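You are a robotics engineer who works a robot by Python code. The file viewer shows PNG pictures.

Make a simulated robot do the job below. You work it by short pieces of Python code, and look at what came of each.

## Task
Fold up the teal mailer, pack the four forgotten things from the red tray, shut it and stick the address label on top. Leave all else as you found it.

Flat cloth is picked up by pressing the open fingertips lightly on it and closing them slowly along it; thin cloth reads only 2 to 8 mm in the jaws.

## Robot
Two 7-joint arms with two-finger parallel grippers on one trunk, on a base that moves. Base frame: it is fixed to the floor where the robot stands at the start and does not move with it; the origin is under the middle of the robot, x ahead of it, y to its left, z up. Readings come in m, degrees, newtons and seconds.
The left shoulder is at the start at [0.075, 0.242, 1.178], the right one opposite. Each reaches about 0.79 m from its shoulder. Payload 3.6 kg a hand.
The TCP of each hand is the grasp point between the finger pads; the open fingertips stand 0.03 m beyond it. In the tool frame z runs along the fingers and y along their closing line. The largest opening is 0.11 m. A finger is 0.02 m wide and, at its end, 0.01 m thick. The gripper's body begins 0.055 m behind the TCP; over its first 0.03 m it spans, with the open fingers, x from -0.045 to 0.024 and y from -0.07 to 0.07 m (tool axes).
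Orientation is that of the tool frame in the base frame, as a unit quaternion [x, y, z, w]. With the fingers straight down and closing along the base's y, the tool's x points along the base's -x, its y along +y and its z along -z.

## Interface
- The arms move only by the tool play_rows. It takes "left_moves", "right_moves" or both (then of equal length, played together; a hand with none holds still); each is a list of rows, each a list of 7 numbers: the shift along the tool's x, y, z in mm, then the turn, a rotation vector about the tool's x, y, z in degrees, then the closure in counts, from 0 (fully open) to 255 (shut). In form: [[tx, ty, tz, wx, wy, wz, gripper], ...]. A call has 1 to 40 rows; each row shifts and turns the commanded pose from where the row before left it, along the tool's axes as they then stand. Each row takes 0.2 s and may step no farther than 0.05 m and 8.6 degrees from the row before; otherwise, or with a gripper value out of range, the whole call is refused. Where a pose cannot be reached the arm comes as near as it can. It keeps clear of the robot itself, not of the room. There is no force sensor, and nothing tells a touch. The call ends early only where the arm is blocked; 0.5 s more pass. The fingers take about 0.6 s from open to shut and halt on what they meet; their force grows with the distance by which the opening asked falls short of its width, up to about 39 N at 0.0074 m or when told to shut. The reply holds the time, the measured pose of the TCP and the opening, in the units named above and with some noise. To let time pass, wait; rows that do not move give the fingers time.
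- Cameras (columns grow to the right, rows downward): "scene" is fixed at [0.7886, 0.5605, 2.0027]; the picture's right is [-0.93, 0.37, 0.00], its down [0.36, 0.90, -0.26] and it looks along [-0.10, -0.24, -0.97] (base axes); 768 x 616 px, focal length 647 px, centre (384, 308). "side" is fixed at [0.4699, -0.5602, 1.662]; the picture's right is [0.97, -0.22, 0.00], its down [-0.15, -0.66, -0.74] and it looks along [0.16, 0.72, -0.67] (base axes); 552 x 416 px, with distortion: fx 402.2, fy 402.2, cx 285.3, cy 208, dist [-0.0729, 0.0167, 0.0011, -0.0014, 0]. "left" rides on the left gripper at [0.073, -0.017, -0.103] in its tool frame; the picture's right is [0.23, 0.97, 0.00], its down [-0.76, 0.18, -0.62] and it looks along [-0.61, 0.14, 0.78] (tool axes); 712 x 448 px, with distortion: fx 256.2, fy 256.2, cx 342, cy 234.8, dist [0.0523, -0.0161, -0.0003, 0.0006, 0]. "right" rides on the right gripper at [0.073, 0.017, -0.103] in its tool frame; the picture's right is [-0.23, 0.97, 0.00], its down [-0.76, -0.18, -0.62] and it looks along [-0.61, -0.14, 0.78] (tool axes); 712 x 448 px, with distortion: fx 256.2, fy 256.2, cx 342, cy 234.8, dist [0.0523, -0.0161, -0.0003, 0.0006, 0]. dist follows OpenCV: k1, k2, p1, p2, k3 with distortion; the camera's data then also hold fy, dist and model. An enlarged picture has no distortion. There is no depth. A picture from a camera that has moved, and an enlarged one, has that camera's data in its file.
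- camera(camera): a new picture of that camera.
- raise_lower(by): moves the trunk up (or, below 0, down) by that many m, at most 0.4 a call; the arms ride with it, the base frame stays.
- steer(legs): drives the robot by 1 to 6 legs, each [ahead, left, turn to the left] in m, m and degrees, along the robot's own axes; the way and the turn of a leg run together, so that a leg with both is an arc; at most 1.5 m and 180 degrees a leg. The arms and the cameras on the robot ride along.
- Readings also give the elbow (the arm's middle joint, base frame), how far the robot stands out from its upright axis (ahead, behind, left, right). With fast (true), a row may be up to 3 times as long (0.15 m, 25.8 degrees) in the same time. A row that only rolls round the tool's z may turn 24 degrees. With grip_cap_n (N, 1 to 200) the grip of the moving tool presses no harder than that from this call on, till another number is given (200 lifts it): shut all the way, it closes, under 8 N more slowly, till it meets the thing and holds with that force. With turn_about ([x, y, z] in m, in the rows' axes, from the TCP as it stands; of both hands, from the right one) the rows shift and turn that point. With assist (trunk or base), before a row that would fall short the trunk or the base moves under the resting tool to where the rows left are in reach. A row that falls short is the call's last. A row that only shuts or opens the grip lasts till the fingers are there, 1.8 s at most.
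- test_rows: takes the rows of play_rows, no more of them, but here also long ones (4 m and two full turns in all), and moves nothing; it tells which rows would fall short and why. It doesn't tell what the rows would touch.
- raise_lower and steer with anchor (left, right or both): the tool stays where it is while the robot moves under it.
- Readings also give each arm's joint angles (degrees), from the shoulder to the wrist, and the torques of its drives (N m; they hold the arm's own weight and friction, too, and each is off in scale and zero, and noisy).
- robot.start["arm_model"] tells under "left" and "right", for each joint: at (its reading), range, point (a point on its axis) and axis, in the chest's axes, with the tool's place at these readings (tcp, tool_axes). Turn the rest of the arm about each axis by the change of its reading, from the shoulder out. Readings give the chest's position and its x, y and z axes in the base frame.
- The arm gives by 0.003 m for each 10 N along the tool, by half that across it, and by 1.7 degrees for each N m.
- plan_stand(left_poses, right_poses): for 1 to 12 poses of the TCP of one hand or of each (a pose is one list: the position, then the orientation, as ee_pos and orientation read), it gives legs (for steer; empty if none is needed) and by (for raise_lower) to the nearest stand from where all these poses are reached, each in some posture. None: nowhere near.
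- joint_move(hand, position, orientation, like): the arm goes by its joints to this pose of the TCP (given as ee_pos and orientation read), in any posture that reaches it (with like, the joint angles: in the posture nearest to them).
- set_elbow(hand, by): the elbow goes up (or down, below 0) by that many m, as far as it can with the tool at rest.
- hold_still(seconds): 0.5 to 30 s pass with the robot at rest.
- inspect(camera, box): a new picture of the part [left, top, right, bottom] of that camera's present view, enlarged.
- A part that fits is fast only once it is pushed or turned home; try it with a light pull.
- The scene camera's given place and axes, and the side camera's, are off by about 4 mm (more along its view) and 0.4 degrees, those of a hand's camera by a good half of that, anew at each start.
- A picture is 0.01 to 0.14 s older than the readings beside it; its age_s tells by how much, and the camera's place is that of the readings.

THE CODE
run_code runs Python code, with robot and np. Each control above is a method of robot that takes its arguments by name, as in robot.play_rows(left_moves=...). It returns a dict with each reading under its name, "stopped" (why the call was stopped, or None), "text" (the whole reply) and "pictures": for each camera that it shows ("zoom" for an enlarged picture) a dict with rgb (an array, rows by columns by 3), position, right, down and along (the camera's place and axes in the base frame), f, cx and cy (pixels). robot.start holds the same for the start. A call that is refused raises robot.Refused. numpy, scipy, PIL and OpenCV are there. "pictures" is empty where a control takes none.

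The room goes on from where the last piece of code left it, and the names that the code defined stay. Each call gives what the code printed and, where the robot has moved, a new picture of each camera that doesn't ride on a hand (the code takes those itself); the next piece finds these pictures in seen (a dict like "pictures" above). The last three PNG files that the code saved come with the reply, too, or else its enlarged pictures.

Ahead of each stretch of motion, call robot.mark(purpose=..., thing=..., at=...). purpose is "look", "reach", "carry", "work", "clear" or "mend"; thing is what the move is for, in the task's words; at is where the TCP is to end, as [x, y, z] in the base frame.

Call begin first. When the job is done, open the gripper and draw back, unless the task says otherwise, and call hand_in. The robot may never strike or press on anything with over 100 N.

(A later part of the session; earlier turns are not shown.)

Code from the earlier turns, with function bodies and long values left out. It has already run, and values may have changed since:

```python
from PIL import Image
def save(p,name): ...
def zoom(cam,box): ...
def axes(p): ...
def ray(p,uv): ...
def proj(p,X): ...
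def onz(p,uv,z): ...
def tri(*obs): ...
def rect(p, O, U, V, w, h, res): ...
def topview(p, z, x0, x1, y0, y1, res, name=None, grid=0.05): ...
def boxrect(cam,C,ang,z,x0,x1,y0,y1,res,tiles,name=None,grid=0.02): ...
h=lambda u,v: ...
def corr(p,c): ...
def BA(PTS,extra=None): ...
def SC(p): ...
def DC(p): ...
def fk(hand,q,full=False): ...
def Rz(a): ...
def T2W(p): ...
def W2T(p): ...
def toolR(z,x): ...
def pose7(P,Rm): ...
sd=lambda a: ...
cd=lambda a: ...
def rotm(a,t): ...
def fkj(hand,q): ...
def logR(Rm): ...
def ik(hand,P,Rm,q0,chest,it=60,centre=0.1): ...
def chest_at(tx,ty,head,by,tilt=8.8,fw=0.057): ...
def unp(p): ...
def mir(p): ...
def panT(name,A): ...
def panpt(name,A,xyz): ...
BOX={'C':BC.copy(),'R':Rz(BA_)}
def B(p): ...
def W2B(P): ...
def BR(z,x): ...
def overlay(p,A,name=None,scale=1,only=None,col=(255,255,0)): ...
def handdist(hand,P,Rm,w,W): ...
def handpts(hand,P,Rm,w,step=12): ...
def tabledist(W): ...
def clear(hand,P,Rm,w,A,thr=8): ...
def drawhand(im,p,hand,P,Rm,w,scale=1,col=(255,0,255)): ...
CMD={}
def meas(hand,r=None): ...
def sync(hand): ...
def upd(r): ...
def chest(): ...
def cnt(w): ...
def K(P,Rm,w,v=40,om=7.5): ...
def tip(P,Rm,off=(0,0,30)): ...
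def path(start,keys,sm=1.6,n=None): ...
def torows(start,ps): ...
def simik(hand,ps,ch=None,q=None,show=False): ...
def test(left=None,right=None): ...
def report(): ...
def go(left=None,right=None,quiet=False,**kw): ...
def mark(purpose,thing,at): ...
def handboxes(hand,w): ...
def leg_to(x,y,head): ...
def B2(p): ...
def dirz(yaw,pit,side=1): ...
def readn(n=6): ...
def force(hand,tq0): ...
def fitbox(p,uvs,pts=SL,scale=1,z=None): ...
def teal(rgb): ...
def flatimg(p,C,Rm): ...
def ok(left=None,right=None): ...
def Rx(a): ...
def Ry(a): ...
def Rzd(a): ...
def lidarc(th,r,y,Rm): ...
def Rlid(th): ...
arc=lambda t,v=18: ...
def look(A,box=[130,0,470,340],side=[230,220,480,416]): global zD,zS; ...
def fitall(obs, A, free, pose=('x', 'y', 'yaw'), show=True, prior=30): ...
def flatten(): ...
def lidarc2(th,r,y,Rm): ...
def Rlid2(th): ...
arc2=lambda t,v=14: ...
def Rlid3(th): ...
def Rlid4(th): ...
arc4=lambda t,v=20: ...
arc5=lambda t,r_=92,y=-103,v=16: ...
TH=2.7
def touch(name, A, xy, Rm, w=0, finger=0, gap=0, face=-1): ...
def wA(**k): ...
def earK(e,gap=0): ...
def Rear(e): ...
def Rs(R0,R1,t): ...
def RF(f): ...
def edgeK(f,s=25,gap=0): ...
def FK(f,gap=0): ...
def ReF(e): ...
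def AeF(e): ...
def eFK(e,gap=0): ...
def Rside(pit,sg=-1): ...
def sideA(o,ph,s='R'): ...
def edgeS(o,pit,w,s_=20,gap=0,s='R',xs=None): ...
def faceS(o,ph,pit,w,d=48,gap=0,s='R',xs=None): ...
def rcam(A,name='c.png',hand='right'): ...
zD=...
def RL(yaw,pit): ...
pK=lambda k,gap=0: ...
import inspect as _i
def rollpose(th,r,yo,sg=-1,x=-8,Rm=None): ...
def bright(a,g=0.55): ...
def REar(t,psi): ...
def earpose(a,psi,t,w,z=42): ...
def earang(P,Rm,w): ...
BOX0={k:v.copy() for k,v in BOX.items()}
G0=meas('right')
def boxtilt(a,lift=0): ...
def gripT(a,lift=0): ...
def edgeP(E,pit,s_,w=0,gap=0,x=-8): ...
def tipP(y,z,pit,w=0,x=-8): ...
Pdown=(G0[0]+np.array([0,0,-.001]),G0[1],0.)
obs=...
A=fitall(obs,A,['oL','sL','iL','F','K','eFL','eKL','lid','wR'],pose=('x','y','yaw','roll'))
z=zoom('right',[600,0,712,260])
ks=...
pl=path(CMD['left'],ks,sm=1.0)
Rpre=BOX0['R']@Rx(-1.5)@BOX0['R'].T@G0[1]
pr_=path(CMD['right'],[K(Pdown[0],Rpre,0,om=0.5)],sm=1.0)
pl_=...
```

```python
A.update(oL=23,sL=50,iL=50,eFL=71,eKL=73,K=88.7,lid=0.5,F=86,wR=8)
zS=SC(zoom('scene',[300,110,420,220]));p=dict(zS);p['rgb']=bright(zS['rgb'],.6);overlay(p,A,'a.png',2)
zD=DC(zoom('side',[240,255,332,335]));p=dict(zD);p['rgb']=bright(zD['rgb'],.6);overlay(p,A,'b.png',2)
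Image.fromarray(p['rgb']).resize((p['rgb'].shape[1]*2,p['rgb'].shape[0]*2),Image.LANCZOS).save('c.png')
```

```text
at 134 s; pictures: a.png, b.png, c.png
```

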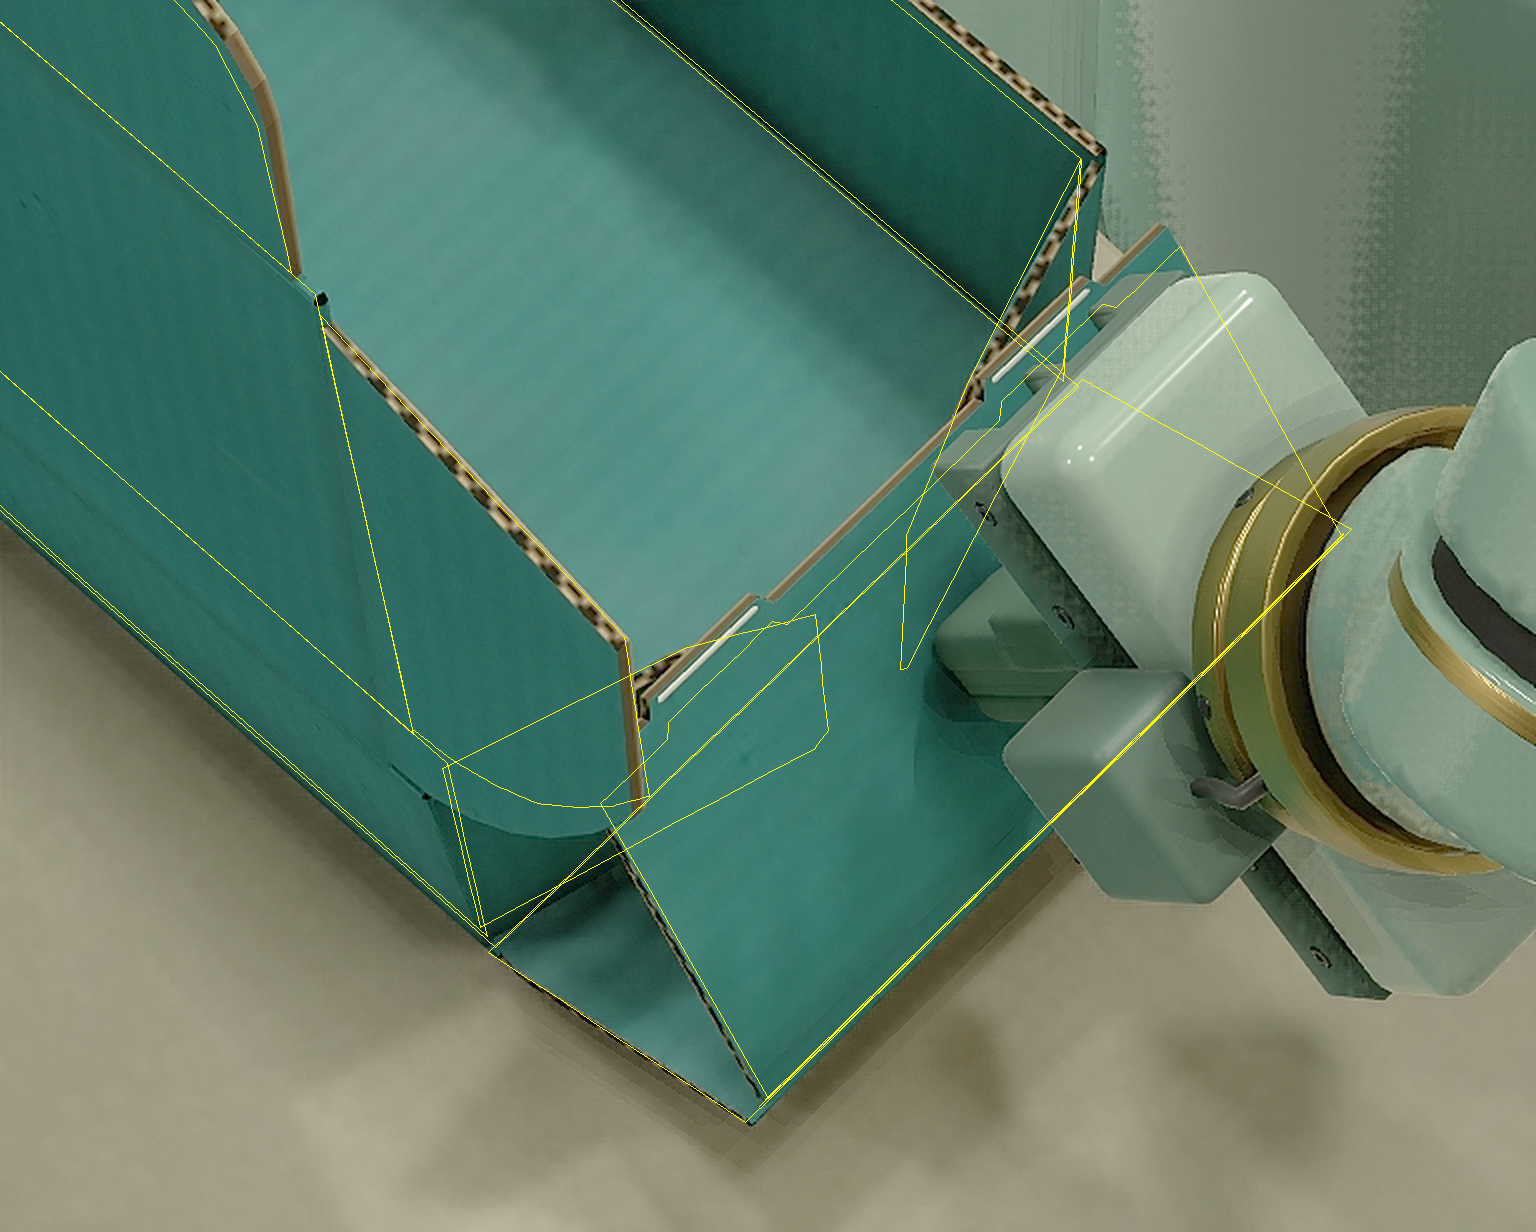

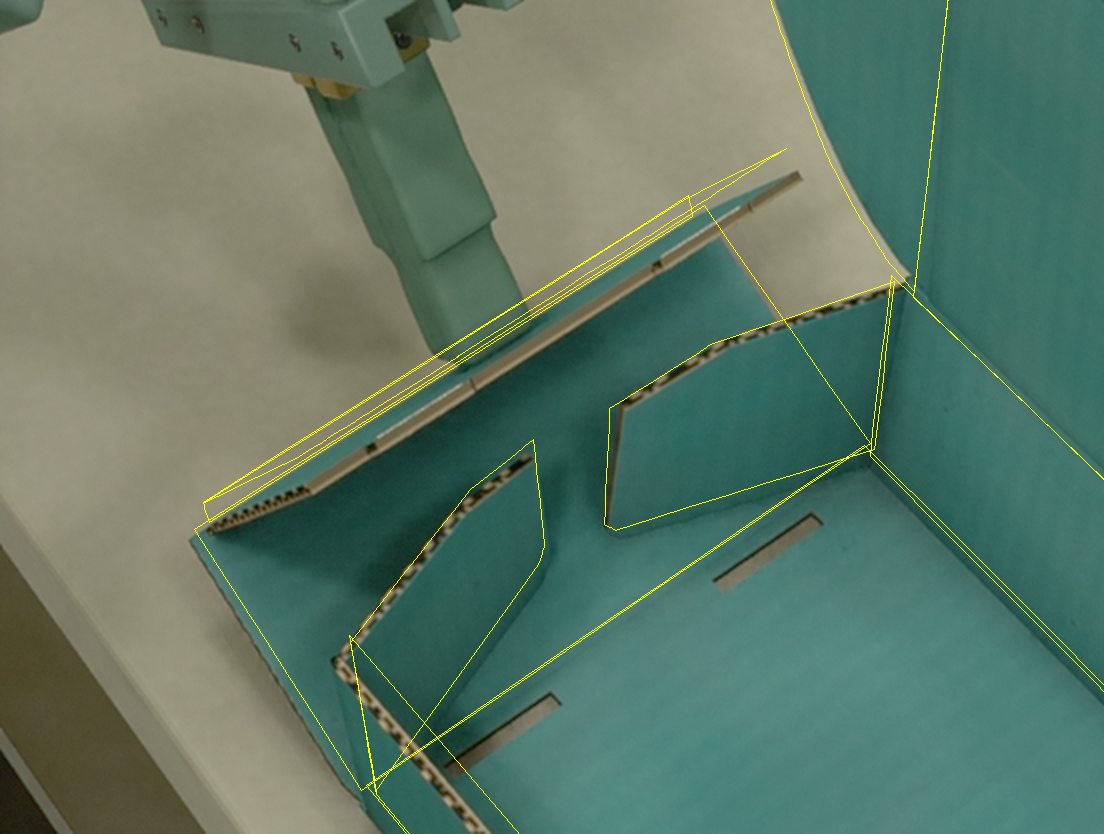

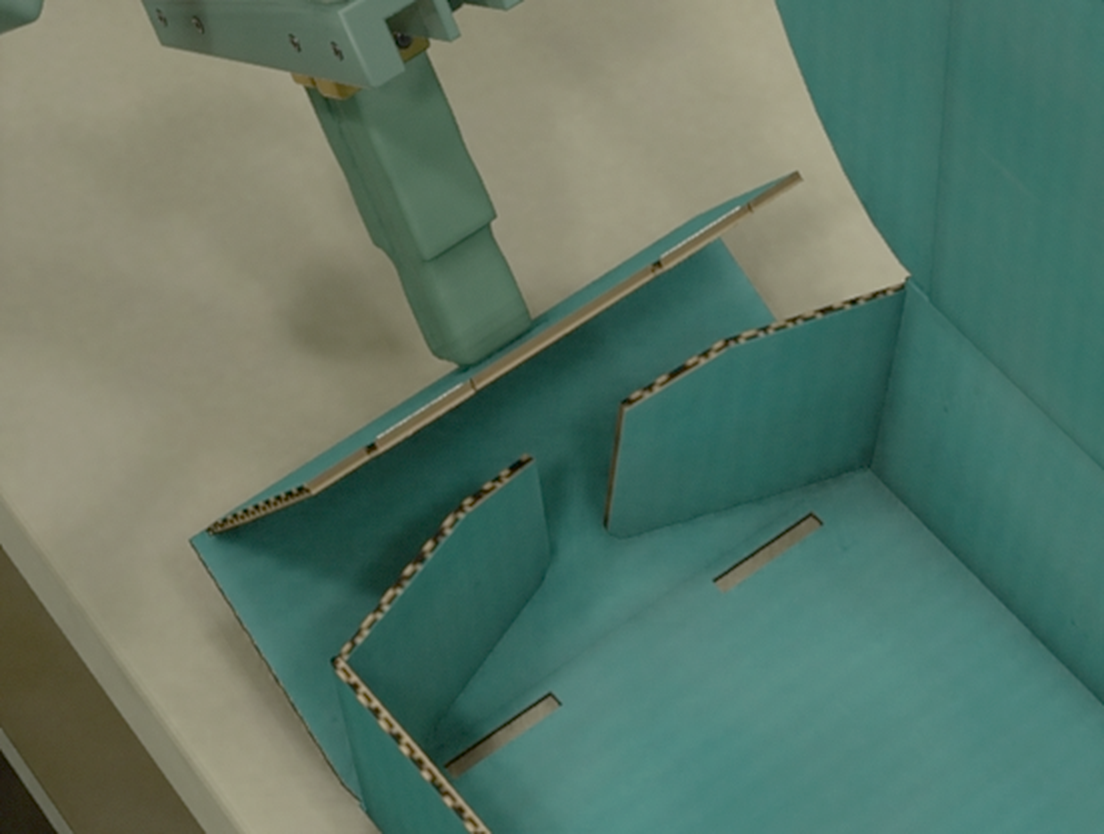

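```python
import math,time
def flapsim(pathpts,st=None,Mpk=600,mu=0.47,log=False,ope=18,opk=32):
    # pathpts: (y,z,pit) of the upper tip corner, per 1 mm; quasi-static 3-hinge flap
    k=3.7*57.3;Mf=37;yl=math.radians(60);L=[71.5,6.5,70.];
    q,q0,fr=([0,0,0.],[0,0,0.],{}) if st is None else (list(st[0]),list(st[1]),dict(st[2]))
    out=[];kn=8.
    for (y,z,pit) in pathpts:
        c,s=cd(pit),sd(pit);ax=(c,s);dn=(s,-c)
        P=lambda a,b:(y+a*ax[0]+b*dn[0],z+a*ax[1]+b*dn[1])
        fp=[P(1,1.5),P(1,18.5),P(30,-5),P(85,-5)];fe=[(P(1,1.5),P(30,0)),(P(30,-5),P(85,-5)),(P(85,-5),P(85,-54))]
        for it in range(140):
            a=[q[0],q[0]+q[1],q[0]+q[1]+q[2]];J=[(118.,0.)]
            for j in range(3):J.append((J[j][0]+L[j]*math.cos(a[j]),J[j][1]+L[j]*math.sin(a[j])))
            tau=[0,0,0.];Ft=[0,0.];cons=[]
            for n,p in enumerate(fp):
                best=None
                for j in range(3):
                    ux,uy=math.cos(a[j]),math.sin(a[j]);t=(p[0]-J[j][0])*ux+(p[1]-J[j][1])*uy;tc=min(max(t,0),L[j])
                    dx,dy=J[j][0]+tc*ux-p[0],J[j][1]+tc*uy-p[1];d=math.hypot(dx,dy)
                    if best is None or d<best[0]:best=(d,j,dx,dy,sum(L[:j])+tc)
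                d,j,dx,dy,sc=best
                if d<2.7:cons.append((('p',n),j,p,dx/d,dy/d,2.7-d,sc))
            for n,(p0,p1) in enumerate(fe):
                ex,ey=p1[0]-p0[0],p1[1]-p0[1];l=math.hypot(ex,ey);ex/=l;ey/=l
                for j in (1,2,3):
                    t=(J[j][0]-p0[0])*ex+(J[j][1]-p0[1])*ey;d=-(J[j][0]-p0[0])*ey+(J[j][1]-p0[1])*ex;r=2.7 if j<3 else 2.
                    if 0<t<l and -2<d<r:cons.append((('e',n,j),j-1,J[j],-ey,ex,r-d,-t))
            nf={}
            for key,j,p,nx,ny,pen,sc in cons:
                N=kn*pen;s0=fr.get(key,sc);f=kn*(sc-s0)
                if abs(f)>mu*N:f=math.copysign(mu*N,f);s0=sc-f/kn
                nf[key]=s0;fx,fy=N*nx+f*ny,N*ny-f*nx;Ft[0]+=fx;Ft[1]+=fy
                for m in range(j+1):tau[m]+=(p[0]-J[m][0])*fy-(p[1]-J[m][1])*fx
            fr=nf;od=math.degrees(q[0]);Me=np.interp(od,[ope,opk,opk+8,60,88,96],[0,Mpk,Mpk*.35,50,40,1500]);Mo=tau[0]
            for m in range(3):
                r=tau[m]-k*(q[m]-q0[m])-(Me if m==0 else 0)
                if abs(r)>Mf:q[m]+=max(-.002,min(.002,(r-math.copysign(Mf,r))/(kn*(9000 if m==0 else 5000))))
                if q[m]-q0[m]>yl:q0[m]=q[m]-yl
            q[0]=max(q[0],0)
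        out.append((y,z,)+tuple(np.degrees(q))+(Mo,Ft[0],Ft[1]))
    return (q,q0,fr),np.array(out)
def poly(pts,step=0.5):
    o=[]
    for a,b in zip(pts[:-1],pts[1:]):
        n=max(1,int(np.hypot(a[0]-b[0],a[1]-b[1])/step));o+=[tuple(np.array(a)+(np.array(b)-a)*(i+1)/n) for i in range(n)]
    return o
t0=time.time();ST={}
for Mpk in (350,600):
    st=None
    for nm,pts in (('s1',[(244,-12,37),(244,30,37),(230,58,37),(205,65,38),(185.2,75.4,42)]),('s2',[(185.2,75.4,42),(172,76,44),(161.6,81.8,47)]),('s3',[(161.6,81.8,47),(180,62,49),(189,43,51),(188,33,52),(178,35,52),(167,52,52),(155.7,69.7,53)])):
        st,o=flapsim(poly(pts),st,Mpk);print(Mpk,nm,o[-1].round(),'maxMo',o[:,5].max().round(),'o range',o[:,2].min().round(),o[:,2].max().round())
    ST[Mpk]=st
print(time.time()-t0)
```

```text
350 s1 [185.  75.  28.  33.  28. 318.  -4.   1.] maxMo 318.0 o range 0.0 28.0
350 s2 [162.  82.  30.  48.  40. 365.  -5.  -0.] maxMo 391.0 o range 28.0 30.0
350 s3 [156.  70.  47.  27.  19. 308.  -4.   0.] maxMo 505.0 o range 16.0 47.0
600 s1 [185.  75.  26.  36.  30. 391.  -4.   2.] maxMo 391.0 o range 0.0 26.0
600 s2 [162.  82.  25.  50.  43. 336.  -4.  -0.] maxMo 398.0 o range 25.0 26.0
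600 s3 [156.  70.  46.  29.  18. 368.  -5.   1.] maxMo 752.0 o range 14.0 46.0
6.550755739212036
at 134 s; pictures: none, as the robot has not moved
```

```python
S3=[(161.6,81.8,47),(180,62,49),(189,43,51),(188,33,52),(178,35,52),(167,52,52),(155.7,69.7,53)]
for Mpk,opk,mu in ((900,40,.47),(1500,55,.47),(500,34,.35),(700,38,.3)):
    st=None
    for nm,pts in (('s1',[(244,-12,37),(244,30,37),(230,58,37),(205,65,38),(185.2,75.4,42)]),('s2',[(185.2,75.4,42),(172,76,44),(161.6,81.8,47)]),('s3',S3)):
        st,o=flapsim(poly(pts),st,Mpk,mu=mu,opk=opk,ope=19) if opk<50 else flapsim(poly(pts),st,Mpk,mu=mu,opk=51,ope=19);print(Mpk,mu,nm,o[-1].round(),'maxMo',o[:,5].max().round(),'o range',o[:,2].min().round(),o[:,2].max().round())
    if Mpk in(900,500):print(o[::14].round())
```

```text
900 0.47 s1 [185.  75.  27.  35.  29. 392.  -4.   2.] maxMo 392.0 o range 0.0 27.0
900 0.47 s2 [162.  82.  26.  50.  42. 341.  -4.  -0.] maxMo 403.0 o range 26.0 27.0
900 0.47 s3 [156.  70.  44.  38.  16. 797. -11.   2.] maxMo 1080.0 o range 15.0 44.0
[[ 162.   81.   25.   50.   42.  328.   -4.   -0.]
 [ 167.   76.   23.   50.   43.  203.   -4.   -1.]
 [ 171.   71.   21.   49.   42.  165.   -3.   -1.]
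 [ 176.   66.   20.   47.   41.  144.   -3.   -1.]
 [ 181.   61.   19.   45.   40.   83.   -3.   -2.]
 [ 184.   54.   19.   44.   39.   77.   -4.   -2.]
 [ 187.   48.   19.   42.   37.   91.   -5.   -2.]
 [ 189.   42.   19.   39.   33.   41.   -8.   -4.]
 [ 188.   34.   18.   39.   33.   31.  -15.   -7.]
 [ 182.   34.   18.   35.   29.  105.   -3.   -1.]
 [ 177.   37.   21.   36.   31.  212.   -3.    0.]
 [ 173.   43.   24.   37.   31.  315.   -5.    1.]
 [ 169.   49.   29.   38.   27.  561.  -11.    1.]
 [ 165.   55.   34.   38.   23.  796.  -12.    3.]
 [ 161.   61.   39.   37.   18. 1026.  -11.    8.]
 [ 157.   67.   42.   38.   16.  915.  -13.    3.]]
1500 0.47 s1 [185.  75.  26.  36.  29. 393.  -4.   2.] maxMo 393.0 o range 0.0 26.0
1500 0.47 s2 [162.  82.  25.  50.  43. 338.  -4.  -0.] maxMo 401.0 o range 25.0 26.0
1500 0.47 s3 [ 156.   70.   43.   40.   16. 1251.  -17.    4.] maxMo 1285.0 o range 15.0 43.0
500 0.35 s1 [185.  75.  28.  33.  28. 359.  -4.   1.] maxMo 359.0 o range 0.0 28.0
500 0.35 s2 [162.  82.  27.  49.  42. 312.  -4.  -1.] maxMo 376.0 o range 27.0 28.0
500 0.35 s3 [156.  70.  61.  12.  10. 309.  -4.   2.] maxMo 661.0 o range 20.0 61.0
[[162.  81.  26.  49.  42. 305.  -4.  -1.]
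 [167.  76.  24.  49.  42. 220.  -4.  -1.]
 [171.  71.  22.  48.  42. 192.  -3.  -1.]
 [176.  66.  21.  47.  41. 173.  -3.  -1.]
 [181.  61.  20.  45.  39. 115.  -4.  -1.]
 [184.  54.  20.  43.  38. 114.  -4.  -2.]
 [187.  48.  20.  41.  36. 133.  -5.  -2.]
 [189.  42.  20.  38.  31. 128.  -7.  -2.]
 [188.  34.  24.  26.  15. 292.  -6.   1.]
 [182.  34.  28.  24.  15. 444.  -7.   2.]
 [177.  37.  34.  22.  14. 646. -10.   4.]
 [173.  43.  39.  17.  12. 468.  -4.   5.]
 [169.  49.  45.  12.  11. 358.  -4.   3.]
 [165.  55.  50.  12.  10. 342.  -3.   3.]
 [161.  61.  55.  12.  10. 297.  -3.   3.]
 [157.  67.  59.  12.  10. 312.  -3.   2.]]
700 0.3 s1 [185.  75.  27.  35.  28. 359.  -4.   1.] maxMo 359.0 o range 0.0 27.0
700 0.3 s2 [162.  82.  25.  49.  43. 293.  -4.  -1.] maxMo 361.0 o range 25.0 27.0
700 0.3 s3 [156.  70.  60.  13.  10. 309.  -4.   1.] maxMo 872.0 o range 20.0 60.0
at 134 s; pictures: none, as the robot has not moved
```

```python
src=_i.getsource(flapsim)
src=src.replace("nf={}\n","nf={};D=[k,k,k]\n").replace("for m in range(j+1):tau[m]+=(p[0]-J[m][0])*fy-(p[1]-J[m][1])*fx","for m in range(j+1):tau[m]+=(p[0]-J[m][0])*fy-(p[1]-J[m][1])*fx;D[m]+=kn*((p[0]-J[m][0])**2+(p[1]-J[m][1])**2)")
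src=src.replace("/(kn*(9000 if m==0 else 5000))","/(2.2*D[m]+(3000 if m==0 else 300))").replace("kn=8.","kn=12.").replace("range(140)","range(200)")
exec(src)
S1=[(244,-12,37),(244,30,37),(230,58,37),(205,65,38),(185.2,75.4,42)];S2=[(185.2,75.4,42),(172,76,44),(161.6,81.8,47)]
ST={}
for Mpk,opk,mu in ((400,32,.47),(900,40,.47),(500,34,.35)):
    st=None
    for nm,pts in (('s1',S1),('s2',S2),('s3',S3)):
        st,o=flapsim(poly(pts,0.3),st,Mpk,mu=mu,opk=opk,ope=19);print(Mpk,mu,nm,o[-1].round(),'maxMo',o[:,5].max().round(),'o range',o[:,2].min().round(),o[:,2].max().round())
    ST[(Mpk,opk,mu)]=st
    if Mpk==900:print(o[::22].round())
```

```text
400 0.47 s1 [185.  75.  25.  34.  33. 318.  -3.   1.] maxMo 318.0 o range 0.0 25.0
400 0.47 s2 [162.  82.  28.  47.  43. 341.  -4.  -0.] maxMo 363.0 o range 25.0 28.0
400 0.47 s3 [156.  70.  21.  76.  31. 161.  -3.  -1.] maxMo 334.0 o range 19.0 28.0
900 0.47 s1 [185.  75.  25.  34.  34. 363.  -4.   1.] maxMo 363.0 o range 0.0 25.0
900 0.47 s2 [162.  82.  25.  49.  43. 335.  -4.  -0.] maxMo 373.0 o range 25.0 26.0
900 0.47 s3 [156.  70.  20.  75.  33. 162.  -3.  -1.] maxMo 327.0 o range 18.0 25.0
[[162.  82.  25.  49.  43. 327.  -4.  -0.]
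 [166.  77.  22.  49.  44. 194.  -4.  -2.]
 [171.  72.  21.  49.  43. 131.  -3.  -2.]
 [175.  67.  20.  47.  42. 115.  -3.  -2.]
 [180.  62.  20.  46.  40. 122.  -3.  -1.]
 [183.  56.  20.  44.  39.  69.  -4.  -2.]
 [186.  50.  19.  43.  37.  74.  -5.  -2.]
 [188.  44.  19.  40.  34. 105.  -6.  -2.]
 [188.  38.  19.  40.  33.  37. -14.  -7.]
 [186.  33.  18.  52.  33.  29. -22. -10.]
 [180.  35.  19.  81.  33.  68. -19.  -9.]
 [175.  39.  19.  85.  33. 129.  -9.  -4.]
 [172.  45.  20.  81.  33. 150.  -7.  -3.]
 [168.  50.  20.  79.  33. 164.  -5.  -2.]
 [164.  56.  20.  77.  33. 169.  -4.  -1.]
 [161.  62.  20.  76.  33. 167.  -3.  -1.]
 [157.  67.  20.  75.  33. 164.  -3.  -1.]]
500 0.35 s1 [185.  75.  25.  34.  33. 333.  -4.   1.] maxMo 333.0 o range 0.0 25.0
500 0.35 s2 [162.  82.  26.  48.  43. 306.  -4.  -1.] maxMo 341.0 o range 25.0 27.0
500 0.35 s3 [156.  70.  61.  12.  10. 309.  -4.   2.] maxMo 662.0 o range 20.0 61.0
at 134 s; pictures: none, as the robot has not moved
```

```python
cands={'a':[(155.7,69.7,53),(190,66,50),(203,52,46),(193,36,44),(184,34,44),(176,42,45),(166,58,47),(155,75,50)],
       'b':[(155.7,69.7,53),(190,66,50),(201,54,48),(194,42,47),(186,42,47),(178,52,47),(168,64,48),(155,78,50)],
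       'c':[(155.7,69.7,53),(190,64,48),(204,48,42),(192,30,40),(181,29,40),(174,38,42),(165,55,45),(155,75,50)]}
for nm,pts in cands.items():
    for key,Mpk,opk in (((400,32,.47),450,32),((900,40,.47),900,40)):
        for off in ((0,0),(3,3),(-3,-3)):
            pp=[pts[0]]+[(p[0]+off[0],p[1]+off[1],p[2]) for p in pts[1:]]
            st,o=flapsim(poly(pp,0.4),ST[key],Mpk,opk=opk,ope=19)
            Mp=o[:,7]*(o[:,0]+116)-o[:,6]*(o[:,1]-51)
            print(nm,Mpk,off,o[-1,2:5].round(),'maxMo',o[:,5].max().round(),'Fy',o[:,6].min().round(),'Fz',o[:,7].max().round(),'pinch M',Mp.max().round(),'omin',o[:,2].min().round())
```

```text
a 450 (0, 0) [22. 75. 29.] maxMo 227.0 Fy -13.0 Fz 0.0 pinch M 75.0 omin 10.0
a 450 (3, 3) [24. 69. 29.] maxMo 352.0 Fy -10.0 Fz 0.0 pinch M 81.0 omin 10.0
a 450 (-3, -3) [18. 75. 35.] maxMo 105.0 Fy -16.0 Fz 0.0 pinch M 49.0 omin 10.0
a 900 (0, 0) [22. 75. 29.] maxMo 256.0 Fy -14.0 Fz 0.0 pinch M 68.0 omin 10.0
a 900 (3, 3) [23. 69. 30.] maxMo 387.0 Fy -11.0 Fz 0.0 pinch M 73.0 omin 10.0
a 900 (-3, -3) [21. 78. 31.] maxMo 198.0 Fy -24.0 Fz 0.0 pinch M 37.0 omin 10.0
b 450 (0, 0) [24. 68. 32.] maxMo 288.0 Fy -7.0 Fz 0.0 pinch M 44.0 omin 10.0
b 450 (3, 3) [25. 65. 31.] maxMo 295.0 Fy -6.0 Fz 0.0 pinch M 113.0 omin 10.0
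b 450 (-3, -3) [23. 72. 34.] maxMo 248.0 Fy -7.0 Fz 0.0 pinch M 8.0 omin 11.0
b 900 (0, 0) [23. 68. 33.] maxMo 308.0 Fy -7.0 Fz 0.0 pinch M 36.0 omin 10.0
b 900 (3, 3) [24. 65. 32.] maxMo 315.0 Fy -6.0 Fz 0.0 pinch M 148.0 omin 10.0
b 900 (-3, -3) [22. 71. 35.] maxMo 260.0 Fy -7.0 Fz -0.0 pinch M 0.0 omin 11.0
c 450 (0, 0) [57. 36.  8.] maxMo 601.0 Fy -10.0 Fz 6.0 pinch M 1643.0 omin 10.0
c 450 (3, 3) [53. 41.  8.] maxMo 602.0 Fy -21.0 Fz 2.0 pinch M 626.0 omin 10.0
c 450 (-3, -3) [61. 36.  9.] maxMo 605.0 Fy -10.0 Fz 6.0 pinch M 1544.0 omin 10.0
c 900 (0, 0) [58. 36.  8.] maxMo 1078.0 Fy -13.0 Fz 15.0 pinch M 4407.0 omin 10.0
c 900 (3, 3) [51. 46. 10.] maxMo 1081.0 Fy -26.0 Fz 7.0 pinch M 2021.0 omin 10.0
c 900 (-3, -3) [61. 35.  8.] maxMo 1084.0 Fy -14.0 Fz 16.0 pinch M 4354.0 omin 10.0
at 134 s; pictures: none, as the robot has not moved
```

```python
src2=src.replace("for (y,z,pit) in pathpts:","for pp in pathpts:\n        y,z,pit=pp[:3];w=pp[3] if len(pp)>3 else 0")
src2=src2.replace("fp=[P(1,1.5),P(1,18.5),P(30,-5),P(85,-5)];fe=[","fp=[P(1,1.5),P(1,8.5),P(1,11.5+w),P(1,18.5+w),P(30,-5),P(85,-5)];fe=[(P(1,10+w),P(85,10+w)),")
src2=src2.replace("cons.append((('e',n,j)","(n>0 or w>12) and cons.append((('e',n,j)").replace("(Mo,Ft[0],Ft[1])","(Mo,Ft[0],Ft[1],pit,w)")
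exec(src2)
def poly4(pts,step=0.35):
    o=[]
    for a,b in zip(pts[:-1],pts[1:]):
        a=np.array(a,float);b=np.array(b,float);n=max(1,int(max(np.hypot(*(a-b)[:2]),abs(a[2]-b[2]),abs(a[3]-b[3]))/step));o+=[tuple(a+(b-a)*(i+1)/n) for i in range(n)]
    return o
def carry(o,p,w=48,s_=9,gap=0):
    # lower pad touches the apex of the outer wall at angle o
    ap=np.array([118+71.5*cd(o),71.5*sd(o)])+(TH+gap)*np.array([sd(p),-cd(p)])
    li=ap-s_*np.array([cd(p),sd(p)]);u=li-(w+10)*np.array([sd(p),-cd(p)]);return (u[0],u[1],p,w)
now=(155.7,69.7,53,0)
pts=[now,(158,72,46,20),(159,71,40,46),carry(21,30,48,5,5),carry(23,31,48,9),carry(32,38,48,13),carry(44,49,48,12)]
print(np.round(pts))
for key,Mpk,opk in (((400,32,.47),450,32),((900,40,.47),900,40)):
    for off in ((0,0),(3,3),(-3,-3),(3,-3),(-3,3)):
        pp=[pts[0]]+[(p[0]+off[0],p[1]+off[1])+tuple(p[2:]) for p in pts[1:]]
        st,o=flapsim(poly4(pp),ST[key],Mpk,opk=opk,ope=19)
        Mp=o[:,7]*300
        print(Mpk,off,o[-1,2:5].round(),'maxMo',o[:,5].max().round(),'Fy',o[:,6].min().round(),'Fz',o[:,7].max().round(),'omin',o[:,2].min().round(),'absmax at low o',(o[:,2]+o[:,3]+o[:,4])[o[:,2]<28].max().round())
        if off==(0,0) and Mpk==900:print(o[::18].round())
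```

```text
[[156.  70.  53.   0.]
 [158.  72.  46.  20.]
 [159.  71.  40.  46.]
 [155.  67.  30.  48.]
 [148.  71.  31.  48.]
 [134.  73.  38.  48.]
 [120.  77.  49.  48.]]
450 (0, 0) [44. 76. 41.] maxMo 601.0 Fy -10.0 Fz 2.0 omin 18.0 absmax at low o 146.0
450 (3, 3) [43. 73. 38.] maxMo 605.0 Fy -10.0 Fz 2.0 omin 18.0 absmax at low o 140.0
450 (-3, -3) [44. 79. 42.] maxMo 603.0 Fy -10.0 Fz 2.0 omin 18.0 absmax at low o 151.0
450 (3, -3) [40. 78. 42.] maxMo 605.0 Fy -11.0 Fz 1.0 omin 16.0 absmax at low o 148.0
450 (-3, 3) [47. 74. 39.] maxMo 605.0 Fy -15.0 Fz 2.0 omin 19.0 absmax at low o 143.0
900 (0, 0) [43. 75. 42.] maxMo 1084.0 Fy -12.0 Fz 9.0 omin 18.0 absmax at low o 146.0
[[ 156.   70.   20.   75.   33.  155.   -3.   -1.   53.    0.]
 [ 156.   70.   20.   74.   33.  154.   -3.   -1.   51.    7.]
 [ 157.   71.   20.   73.   33.  153.   -3.   -1.   48.   13.]
 [ 158.   72.   20.   72.   33.  151.   -2.   -1.   46.   19.]
 [ 158.   72.   20.   72.   33.   87.   -3.   -2.   45.   26.]
 [ 158.   72.   20.   72.   33.   74.   -2.   -2.   43.   32.]
 [ 159.   71.   20.   72.   33.   61.   -2.   -3.   42.   38.]
 [ 159.   71.   19.   72.   33.   49.   -2.   -3.   40.   45.]
 [ 157.   69.   19.   73.   36.   32.   -3.   -3.   35.   47.]
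 [ 154.   67.   18.   75.   39.  105.   -3.   -2.   30.   48.]
 [ 148.   70.   22.   76.   40.  255.   -5.   -1.   31.   48.]
 [ 142.   72.   26.   76.   41.  441.   -8.    0.   34.   48.]
 [ 136.   73.   30.   77.   42.  634.  -11.    1.   37.   48.]
 [ 130.   75.   35.   77.   42.  851.  -12.    4.   42.   48.]
 [ 123.   76.   40.   76.   42. 1084.  -10.    9.   46.   48.]]
900 (3, 3) [43. 72. 39.] maxMo 1082.0 Fy -12.0 Fz 10.0 omin 18.0 absmax at low o 140.0
900 (-3, -3) [43. 78. 43.] maxMo 1081.0 Fy -12.0 Fz 9.0 omin 18.0 absmax at low o 151.0
900 (3, -3) [39. 77. 43.] maxMo 1062.0 Fy -13.0 Fz 6.0 omin 16.0 absmax at low o 149.0
900 (-3, 3) [47. 73. 40.] maxMo 1082.0 Fy -23.0 Fz 10.0 omin 18.0 absmax at low o 143.0
at 134 s; pictures: none, as the robot has not moved
```

```python
A.update(oL=22,sL=74,iL=33)
pts=[(158,72,46,20),(160,72,38,46),carry(21,26,48,5,6),carry(23,27,48,9),carry(32,35,48,12),carry(46,49,48,11)]
print(np.round(pts))
vs=[10,10,5,4,4,5]
pl=path(CMD['left'],[K(*tipP(p[0]+1,p[1]+2,p[2],p[3]),v=v*1.6,om=4) for p,v in zip(pts,vs)],sm=1.0)
for p in pl:
    hp=W2B(handpts('left',*p));print(W2B(p[0]+p[1]@np.array([0,-10-p[2]/2,30])/1000).round(),W2B(p[0]+p[1]@np.array([0,p[2]/2,30])/1000).round(),round(p[2]),hp[hp[:,2].argmin()].round())
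if ok(left=pl):
    mark('mend','teal mailer: lift the left side wall past the ears',pl[-1][0])
    go(left=pl)
    A.update(oL=46,sL=74,iL=38,eFL=82,eKL=82)
    look(A); pl_=rcam(A,'c.png','left')
```

```text
[[158.  72.  46.  20.]
 [160.  72.  38.  46.]
 [159.  68.  26.  48.]
 [151.  73.  27.  48.]
 [137.  76.  35.  48.]
 [119.  79.  49.  48.]]
[ -8. 156.  73.] [ -8. 168.  64.] 5 [  2. 175.  57.]
[ -8. 158.  74.] [ -8. 177.  56.] 16 [  2. 184.  49.]
[ -8. 159.  74.] [ -8. 185.  47.] 28 [  2. 192.  39.]
[ -8. 160.  74.] [ -8. 192.  36.] 40 [  2. 199.  28.]
[ -8. 161.  73.] [ -8. 194.  28.] 46 [  2. 200.  20.]
[ -8. 160.  72.] [ -8. 191.  24.] 47 [  2. 196.  15.]
[ -8. 160.  71.] [ -8. 187.  20.] 48 [  2. 192.  11.]
[ -8. 158.  71.] [ -8. 184.  19.] 48 [  2. 188.  10.]
[ -8. 153.  74.] [ -8. 179.  22.] 48 [  2. 184.  13.]
[ -8. 148.  76.] [ -8. 176.  25.] 48 [  2. 181.  17.]
[ -8. 142.  77.] [ -8. 173.  28.] 48 [  2. 179.  20.]
[ -8. 137.  78.] [ -8. 171.  32.] 48 [  2. 177.  23.]
[ -8. 132.  79.] [ -8. 169.  35.] 48 [  2. 175.  27.]
[ -8. 127.  80.] [ -8. 167.  38.] 48 [  2. 173.  31.]
[ -8. 122.  81.] [ -8. 164.  42.] 48 [  2. 172.  35.]
[ -8. 120.  81.] [ -8. 163.  43.] 48 [  2. 171.  37.]
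left 16 rows: every row is in reach | own (array([ 36.,  55., -35., 106., 116., -82.,  58.]), array([ 0. ,  0. , 20. ,  6.8]))
t 137.5 rows 16
left B [ -5.5 172.9  78.1] err mm [ 2.5  7.9 -3.6] deg [ 1.9 -0.3  0.4] w 50.0 q [54, 64, -62, 105, 119, -67, 52]
right B [  -6.7 -121.1   57.6] err mm [ 2.2 -5.   0.7] deg [ 1.4 -0.4  0. ] w 8.8 q [79, 20, -86, 90, 104, -105, 97]
at 138 s; pictures: scene, side, a.png, b.png, c.png
```

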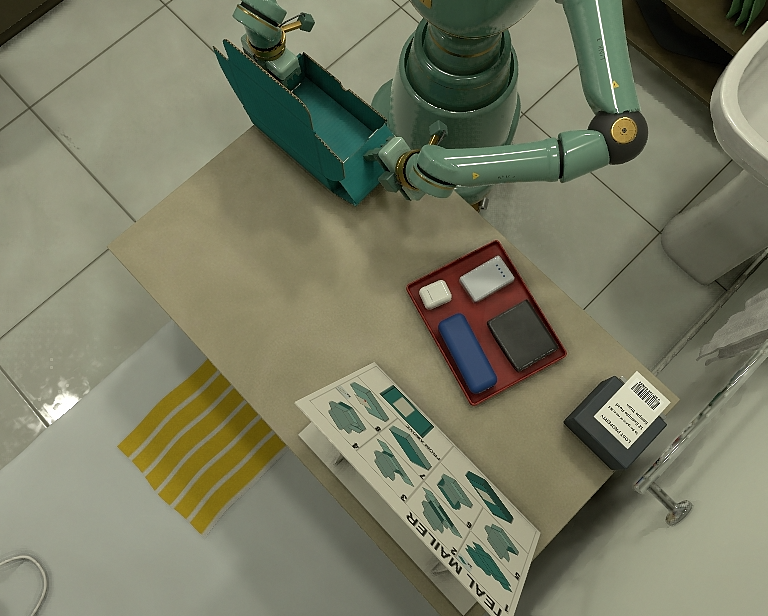

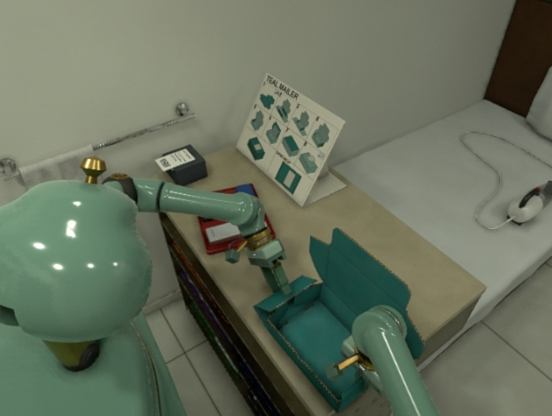

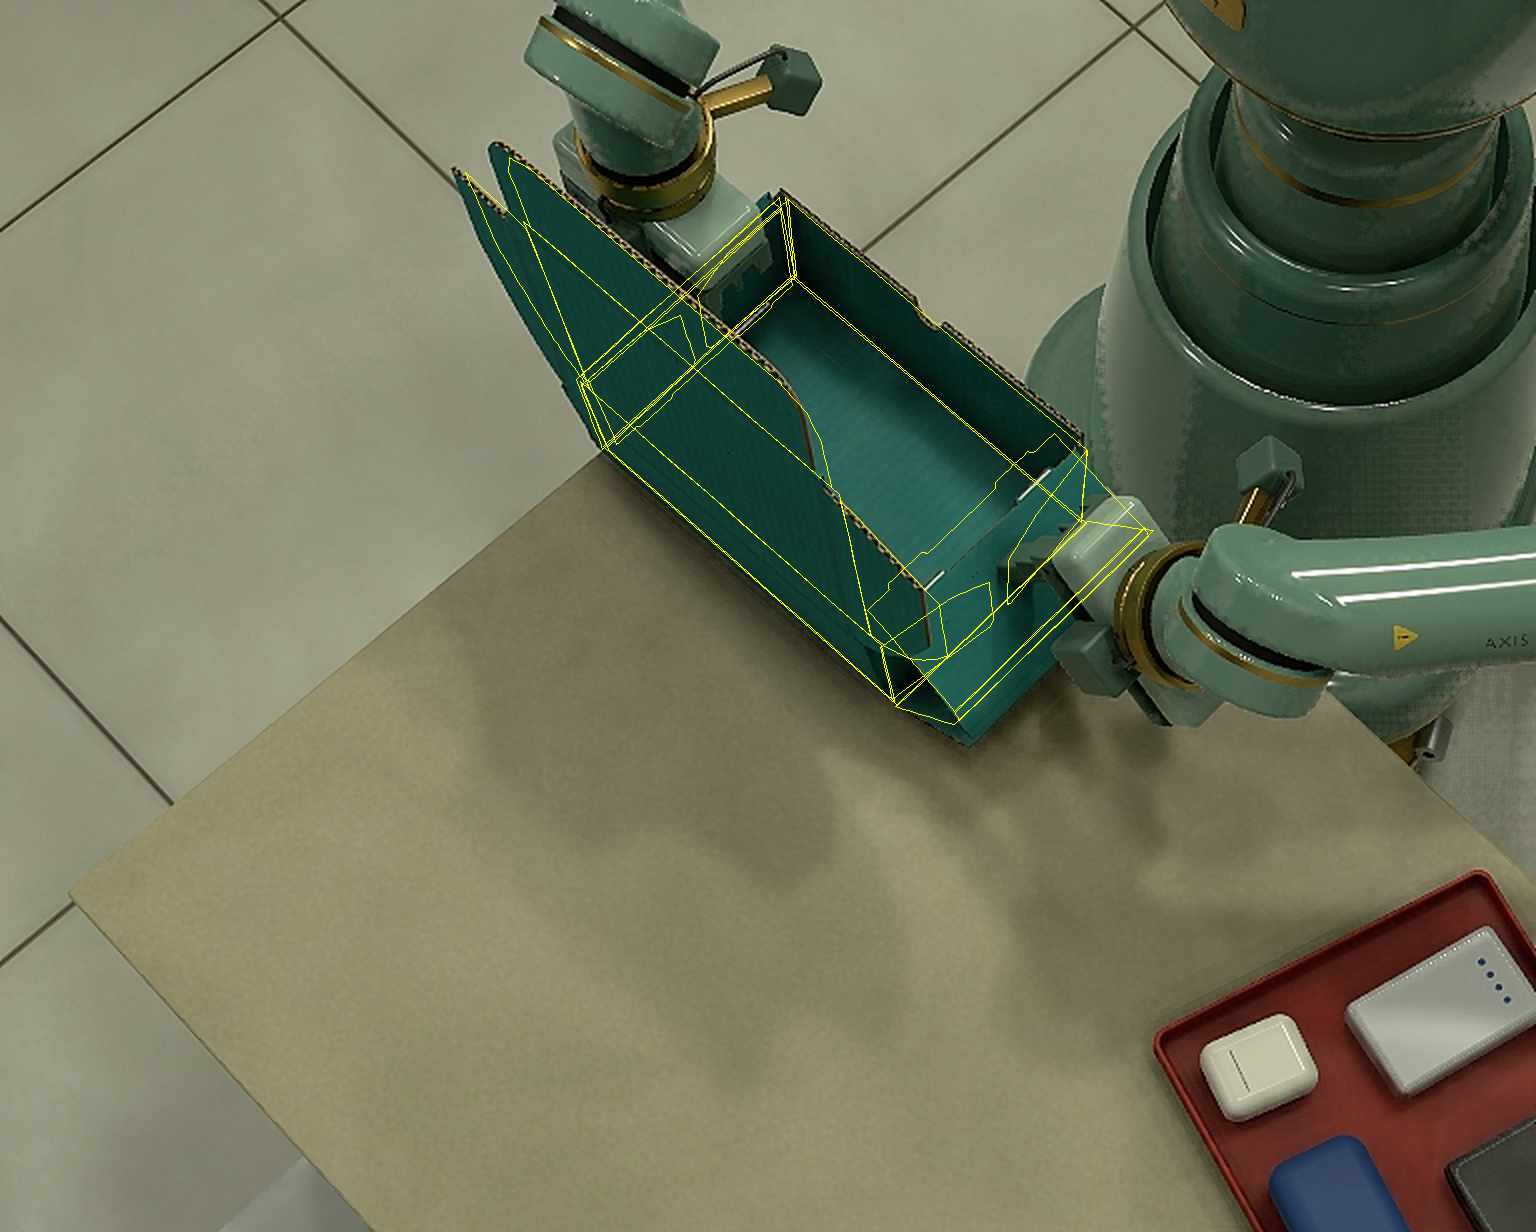

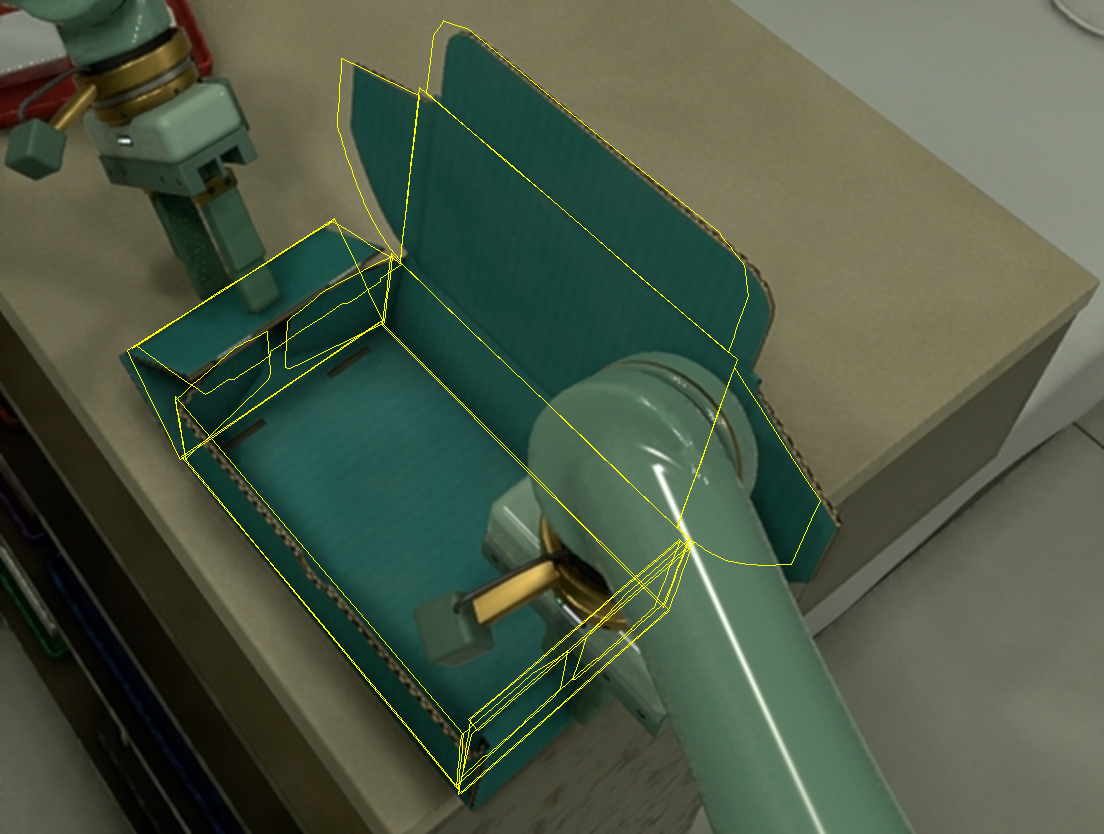

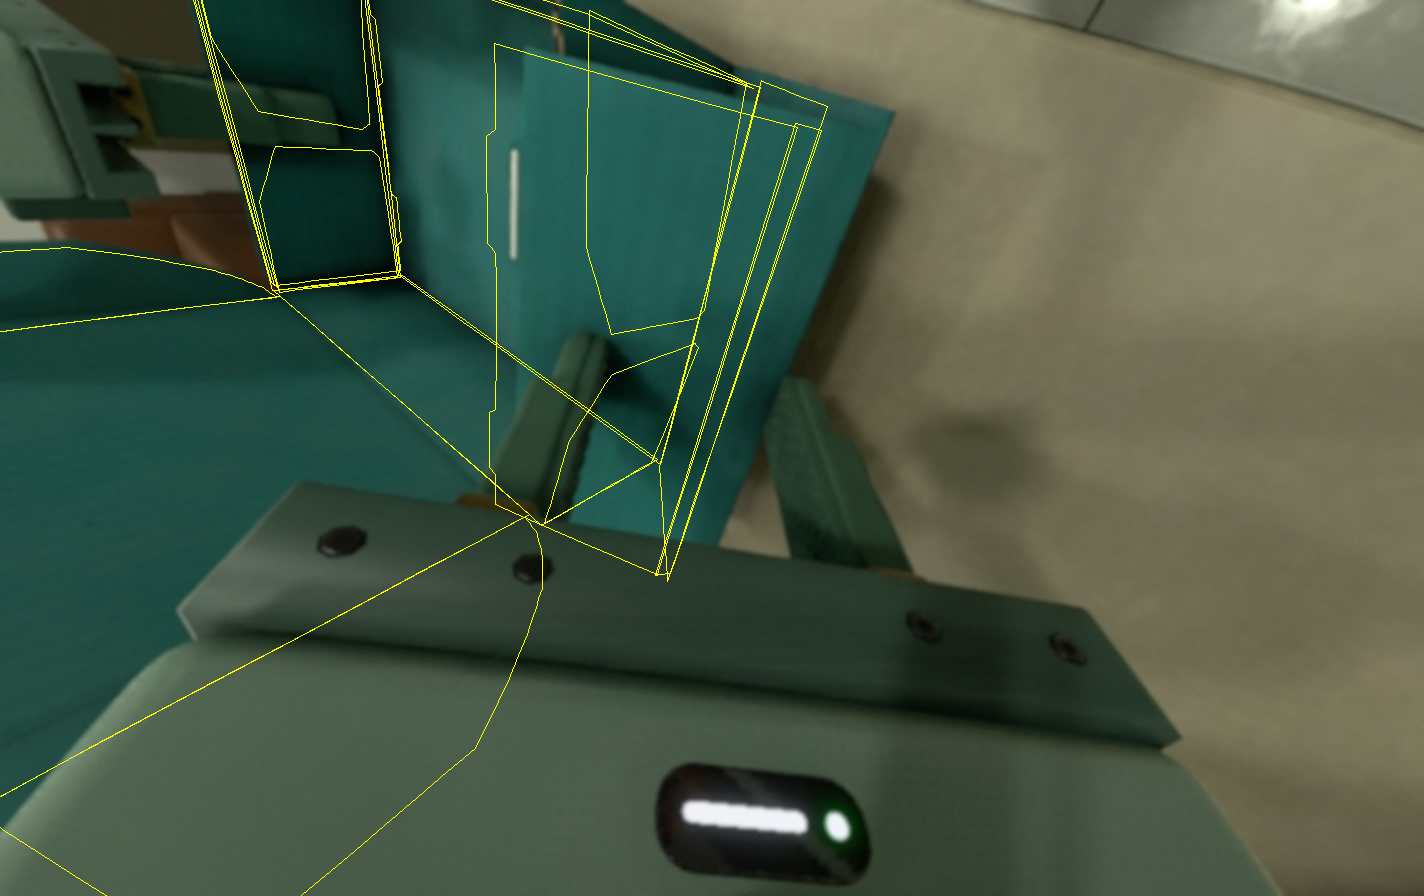

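```python
A.update(oL=33,sL=76,iL=38,eFL=76,eKL=76)
zS=SC(zoom('scene',[300,110,420,220]));p=dict(zS);p['rgb']=bright(zS['rgb'],.6);Image.fromarray(p['rgb']).resize((1536,1232),Image.LANCZOS).save('a.png')
zD=DC(zoom('side',[245,265,337,340]));p=dict(zD);p['rgb']=bright(zD['rgb'],.55)
Image.fromarray(p['rgb']).resize((p['rgb'].shape[1]*2,p['rgb'].shape[0]*2),Image.LANCZOS).save('b.png')
z=zoom('left',[230,0,470,150]);Image.fromarray(bright(z['rgb'],.55)).save('c.png')
```

```text
at 138 s; pictures: a.png, b.png, c.png
```

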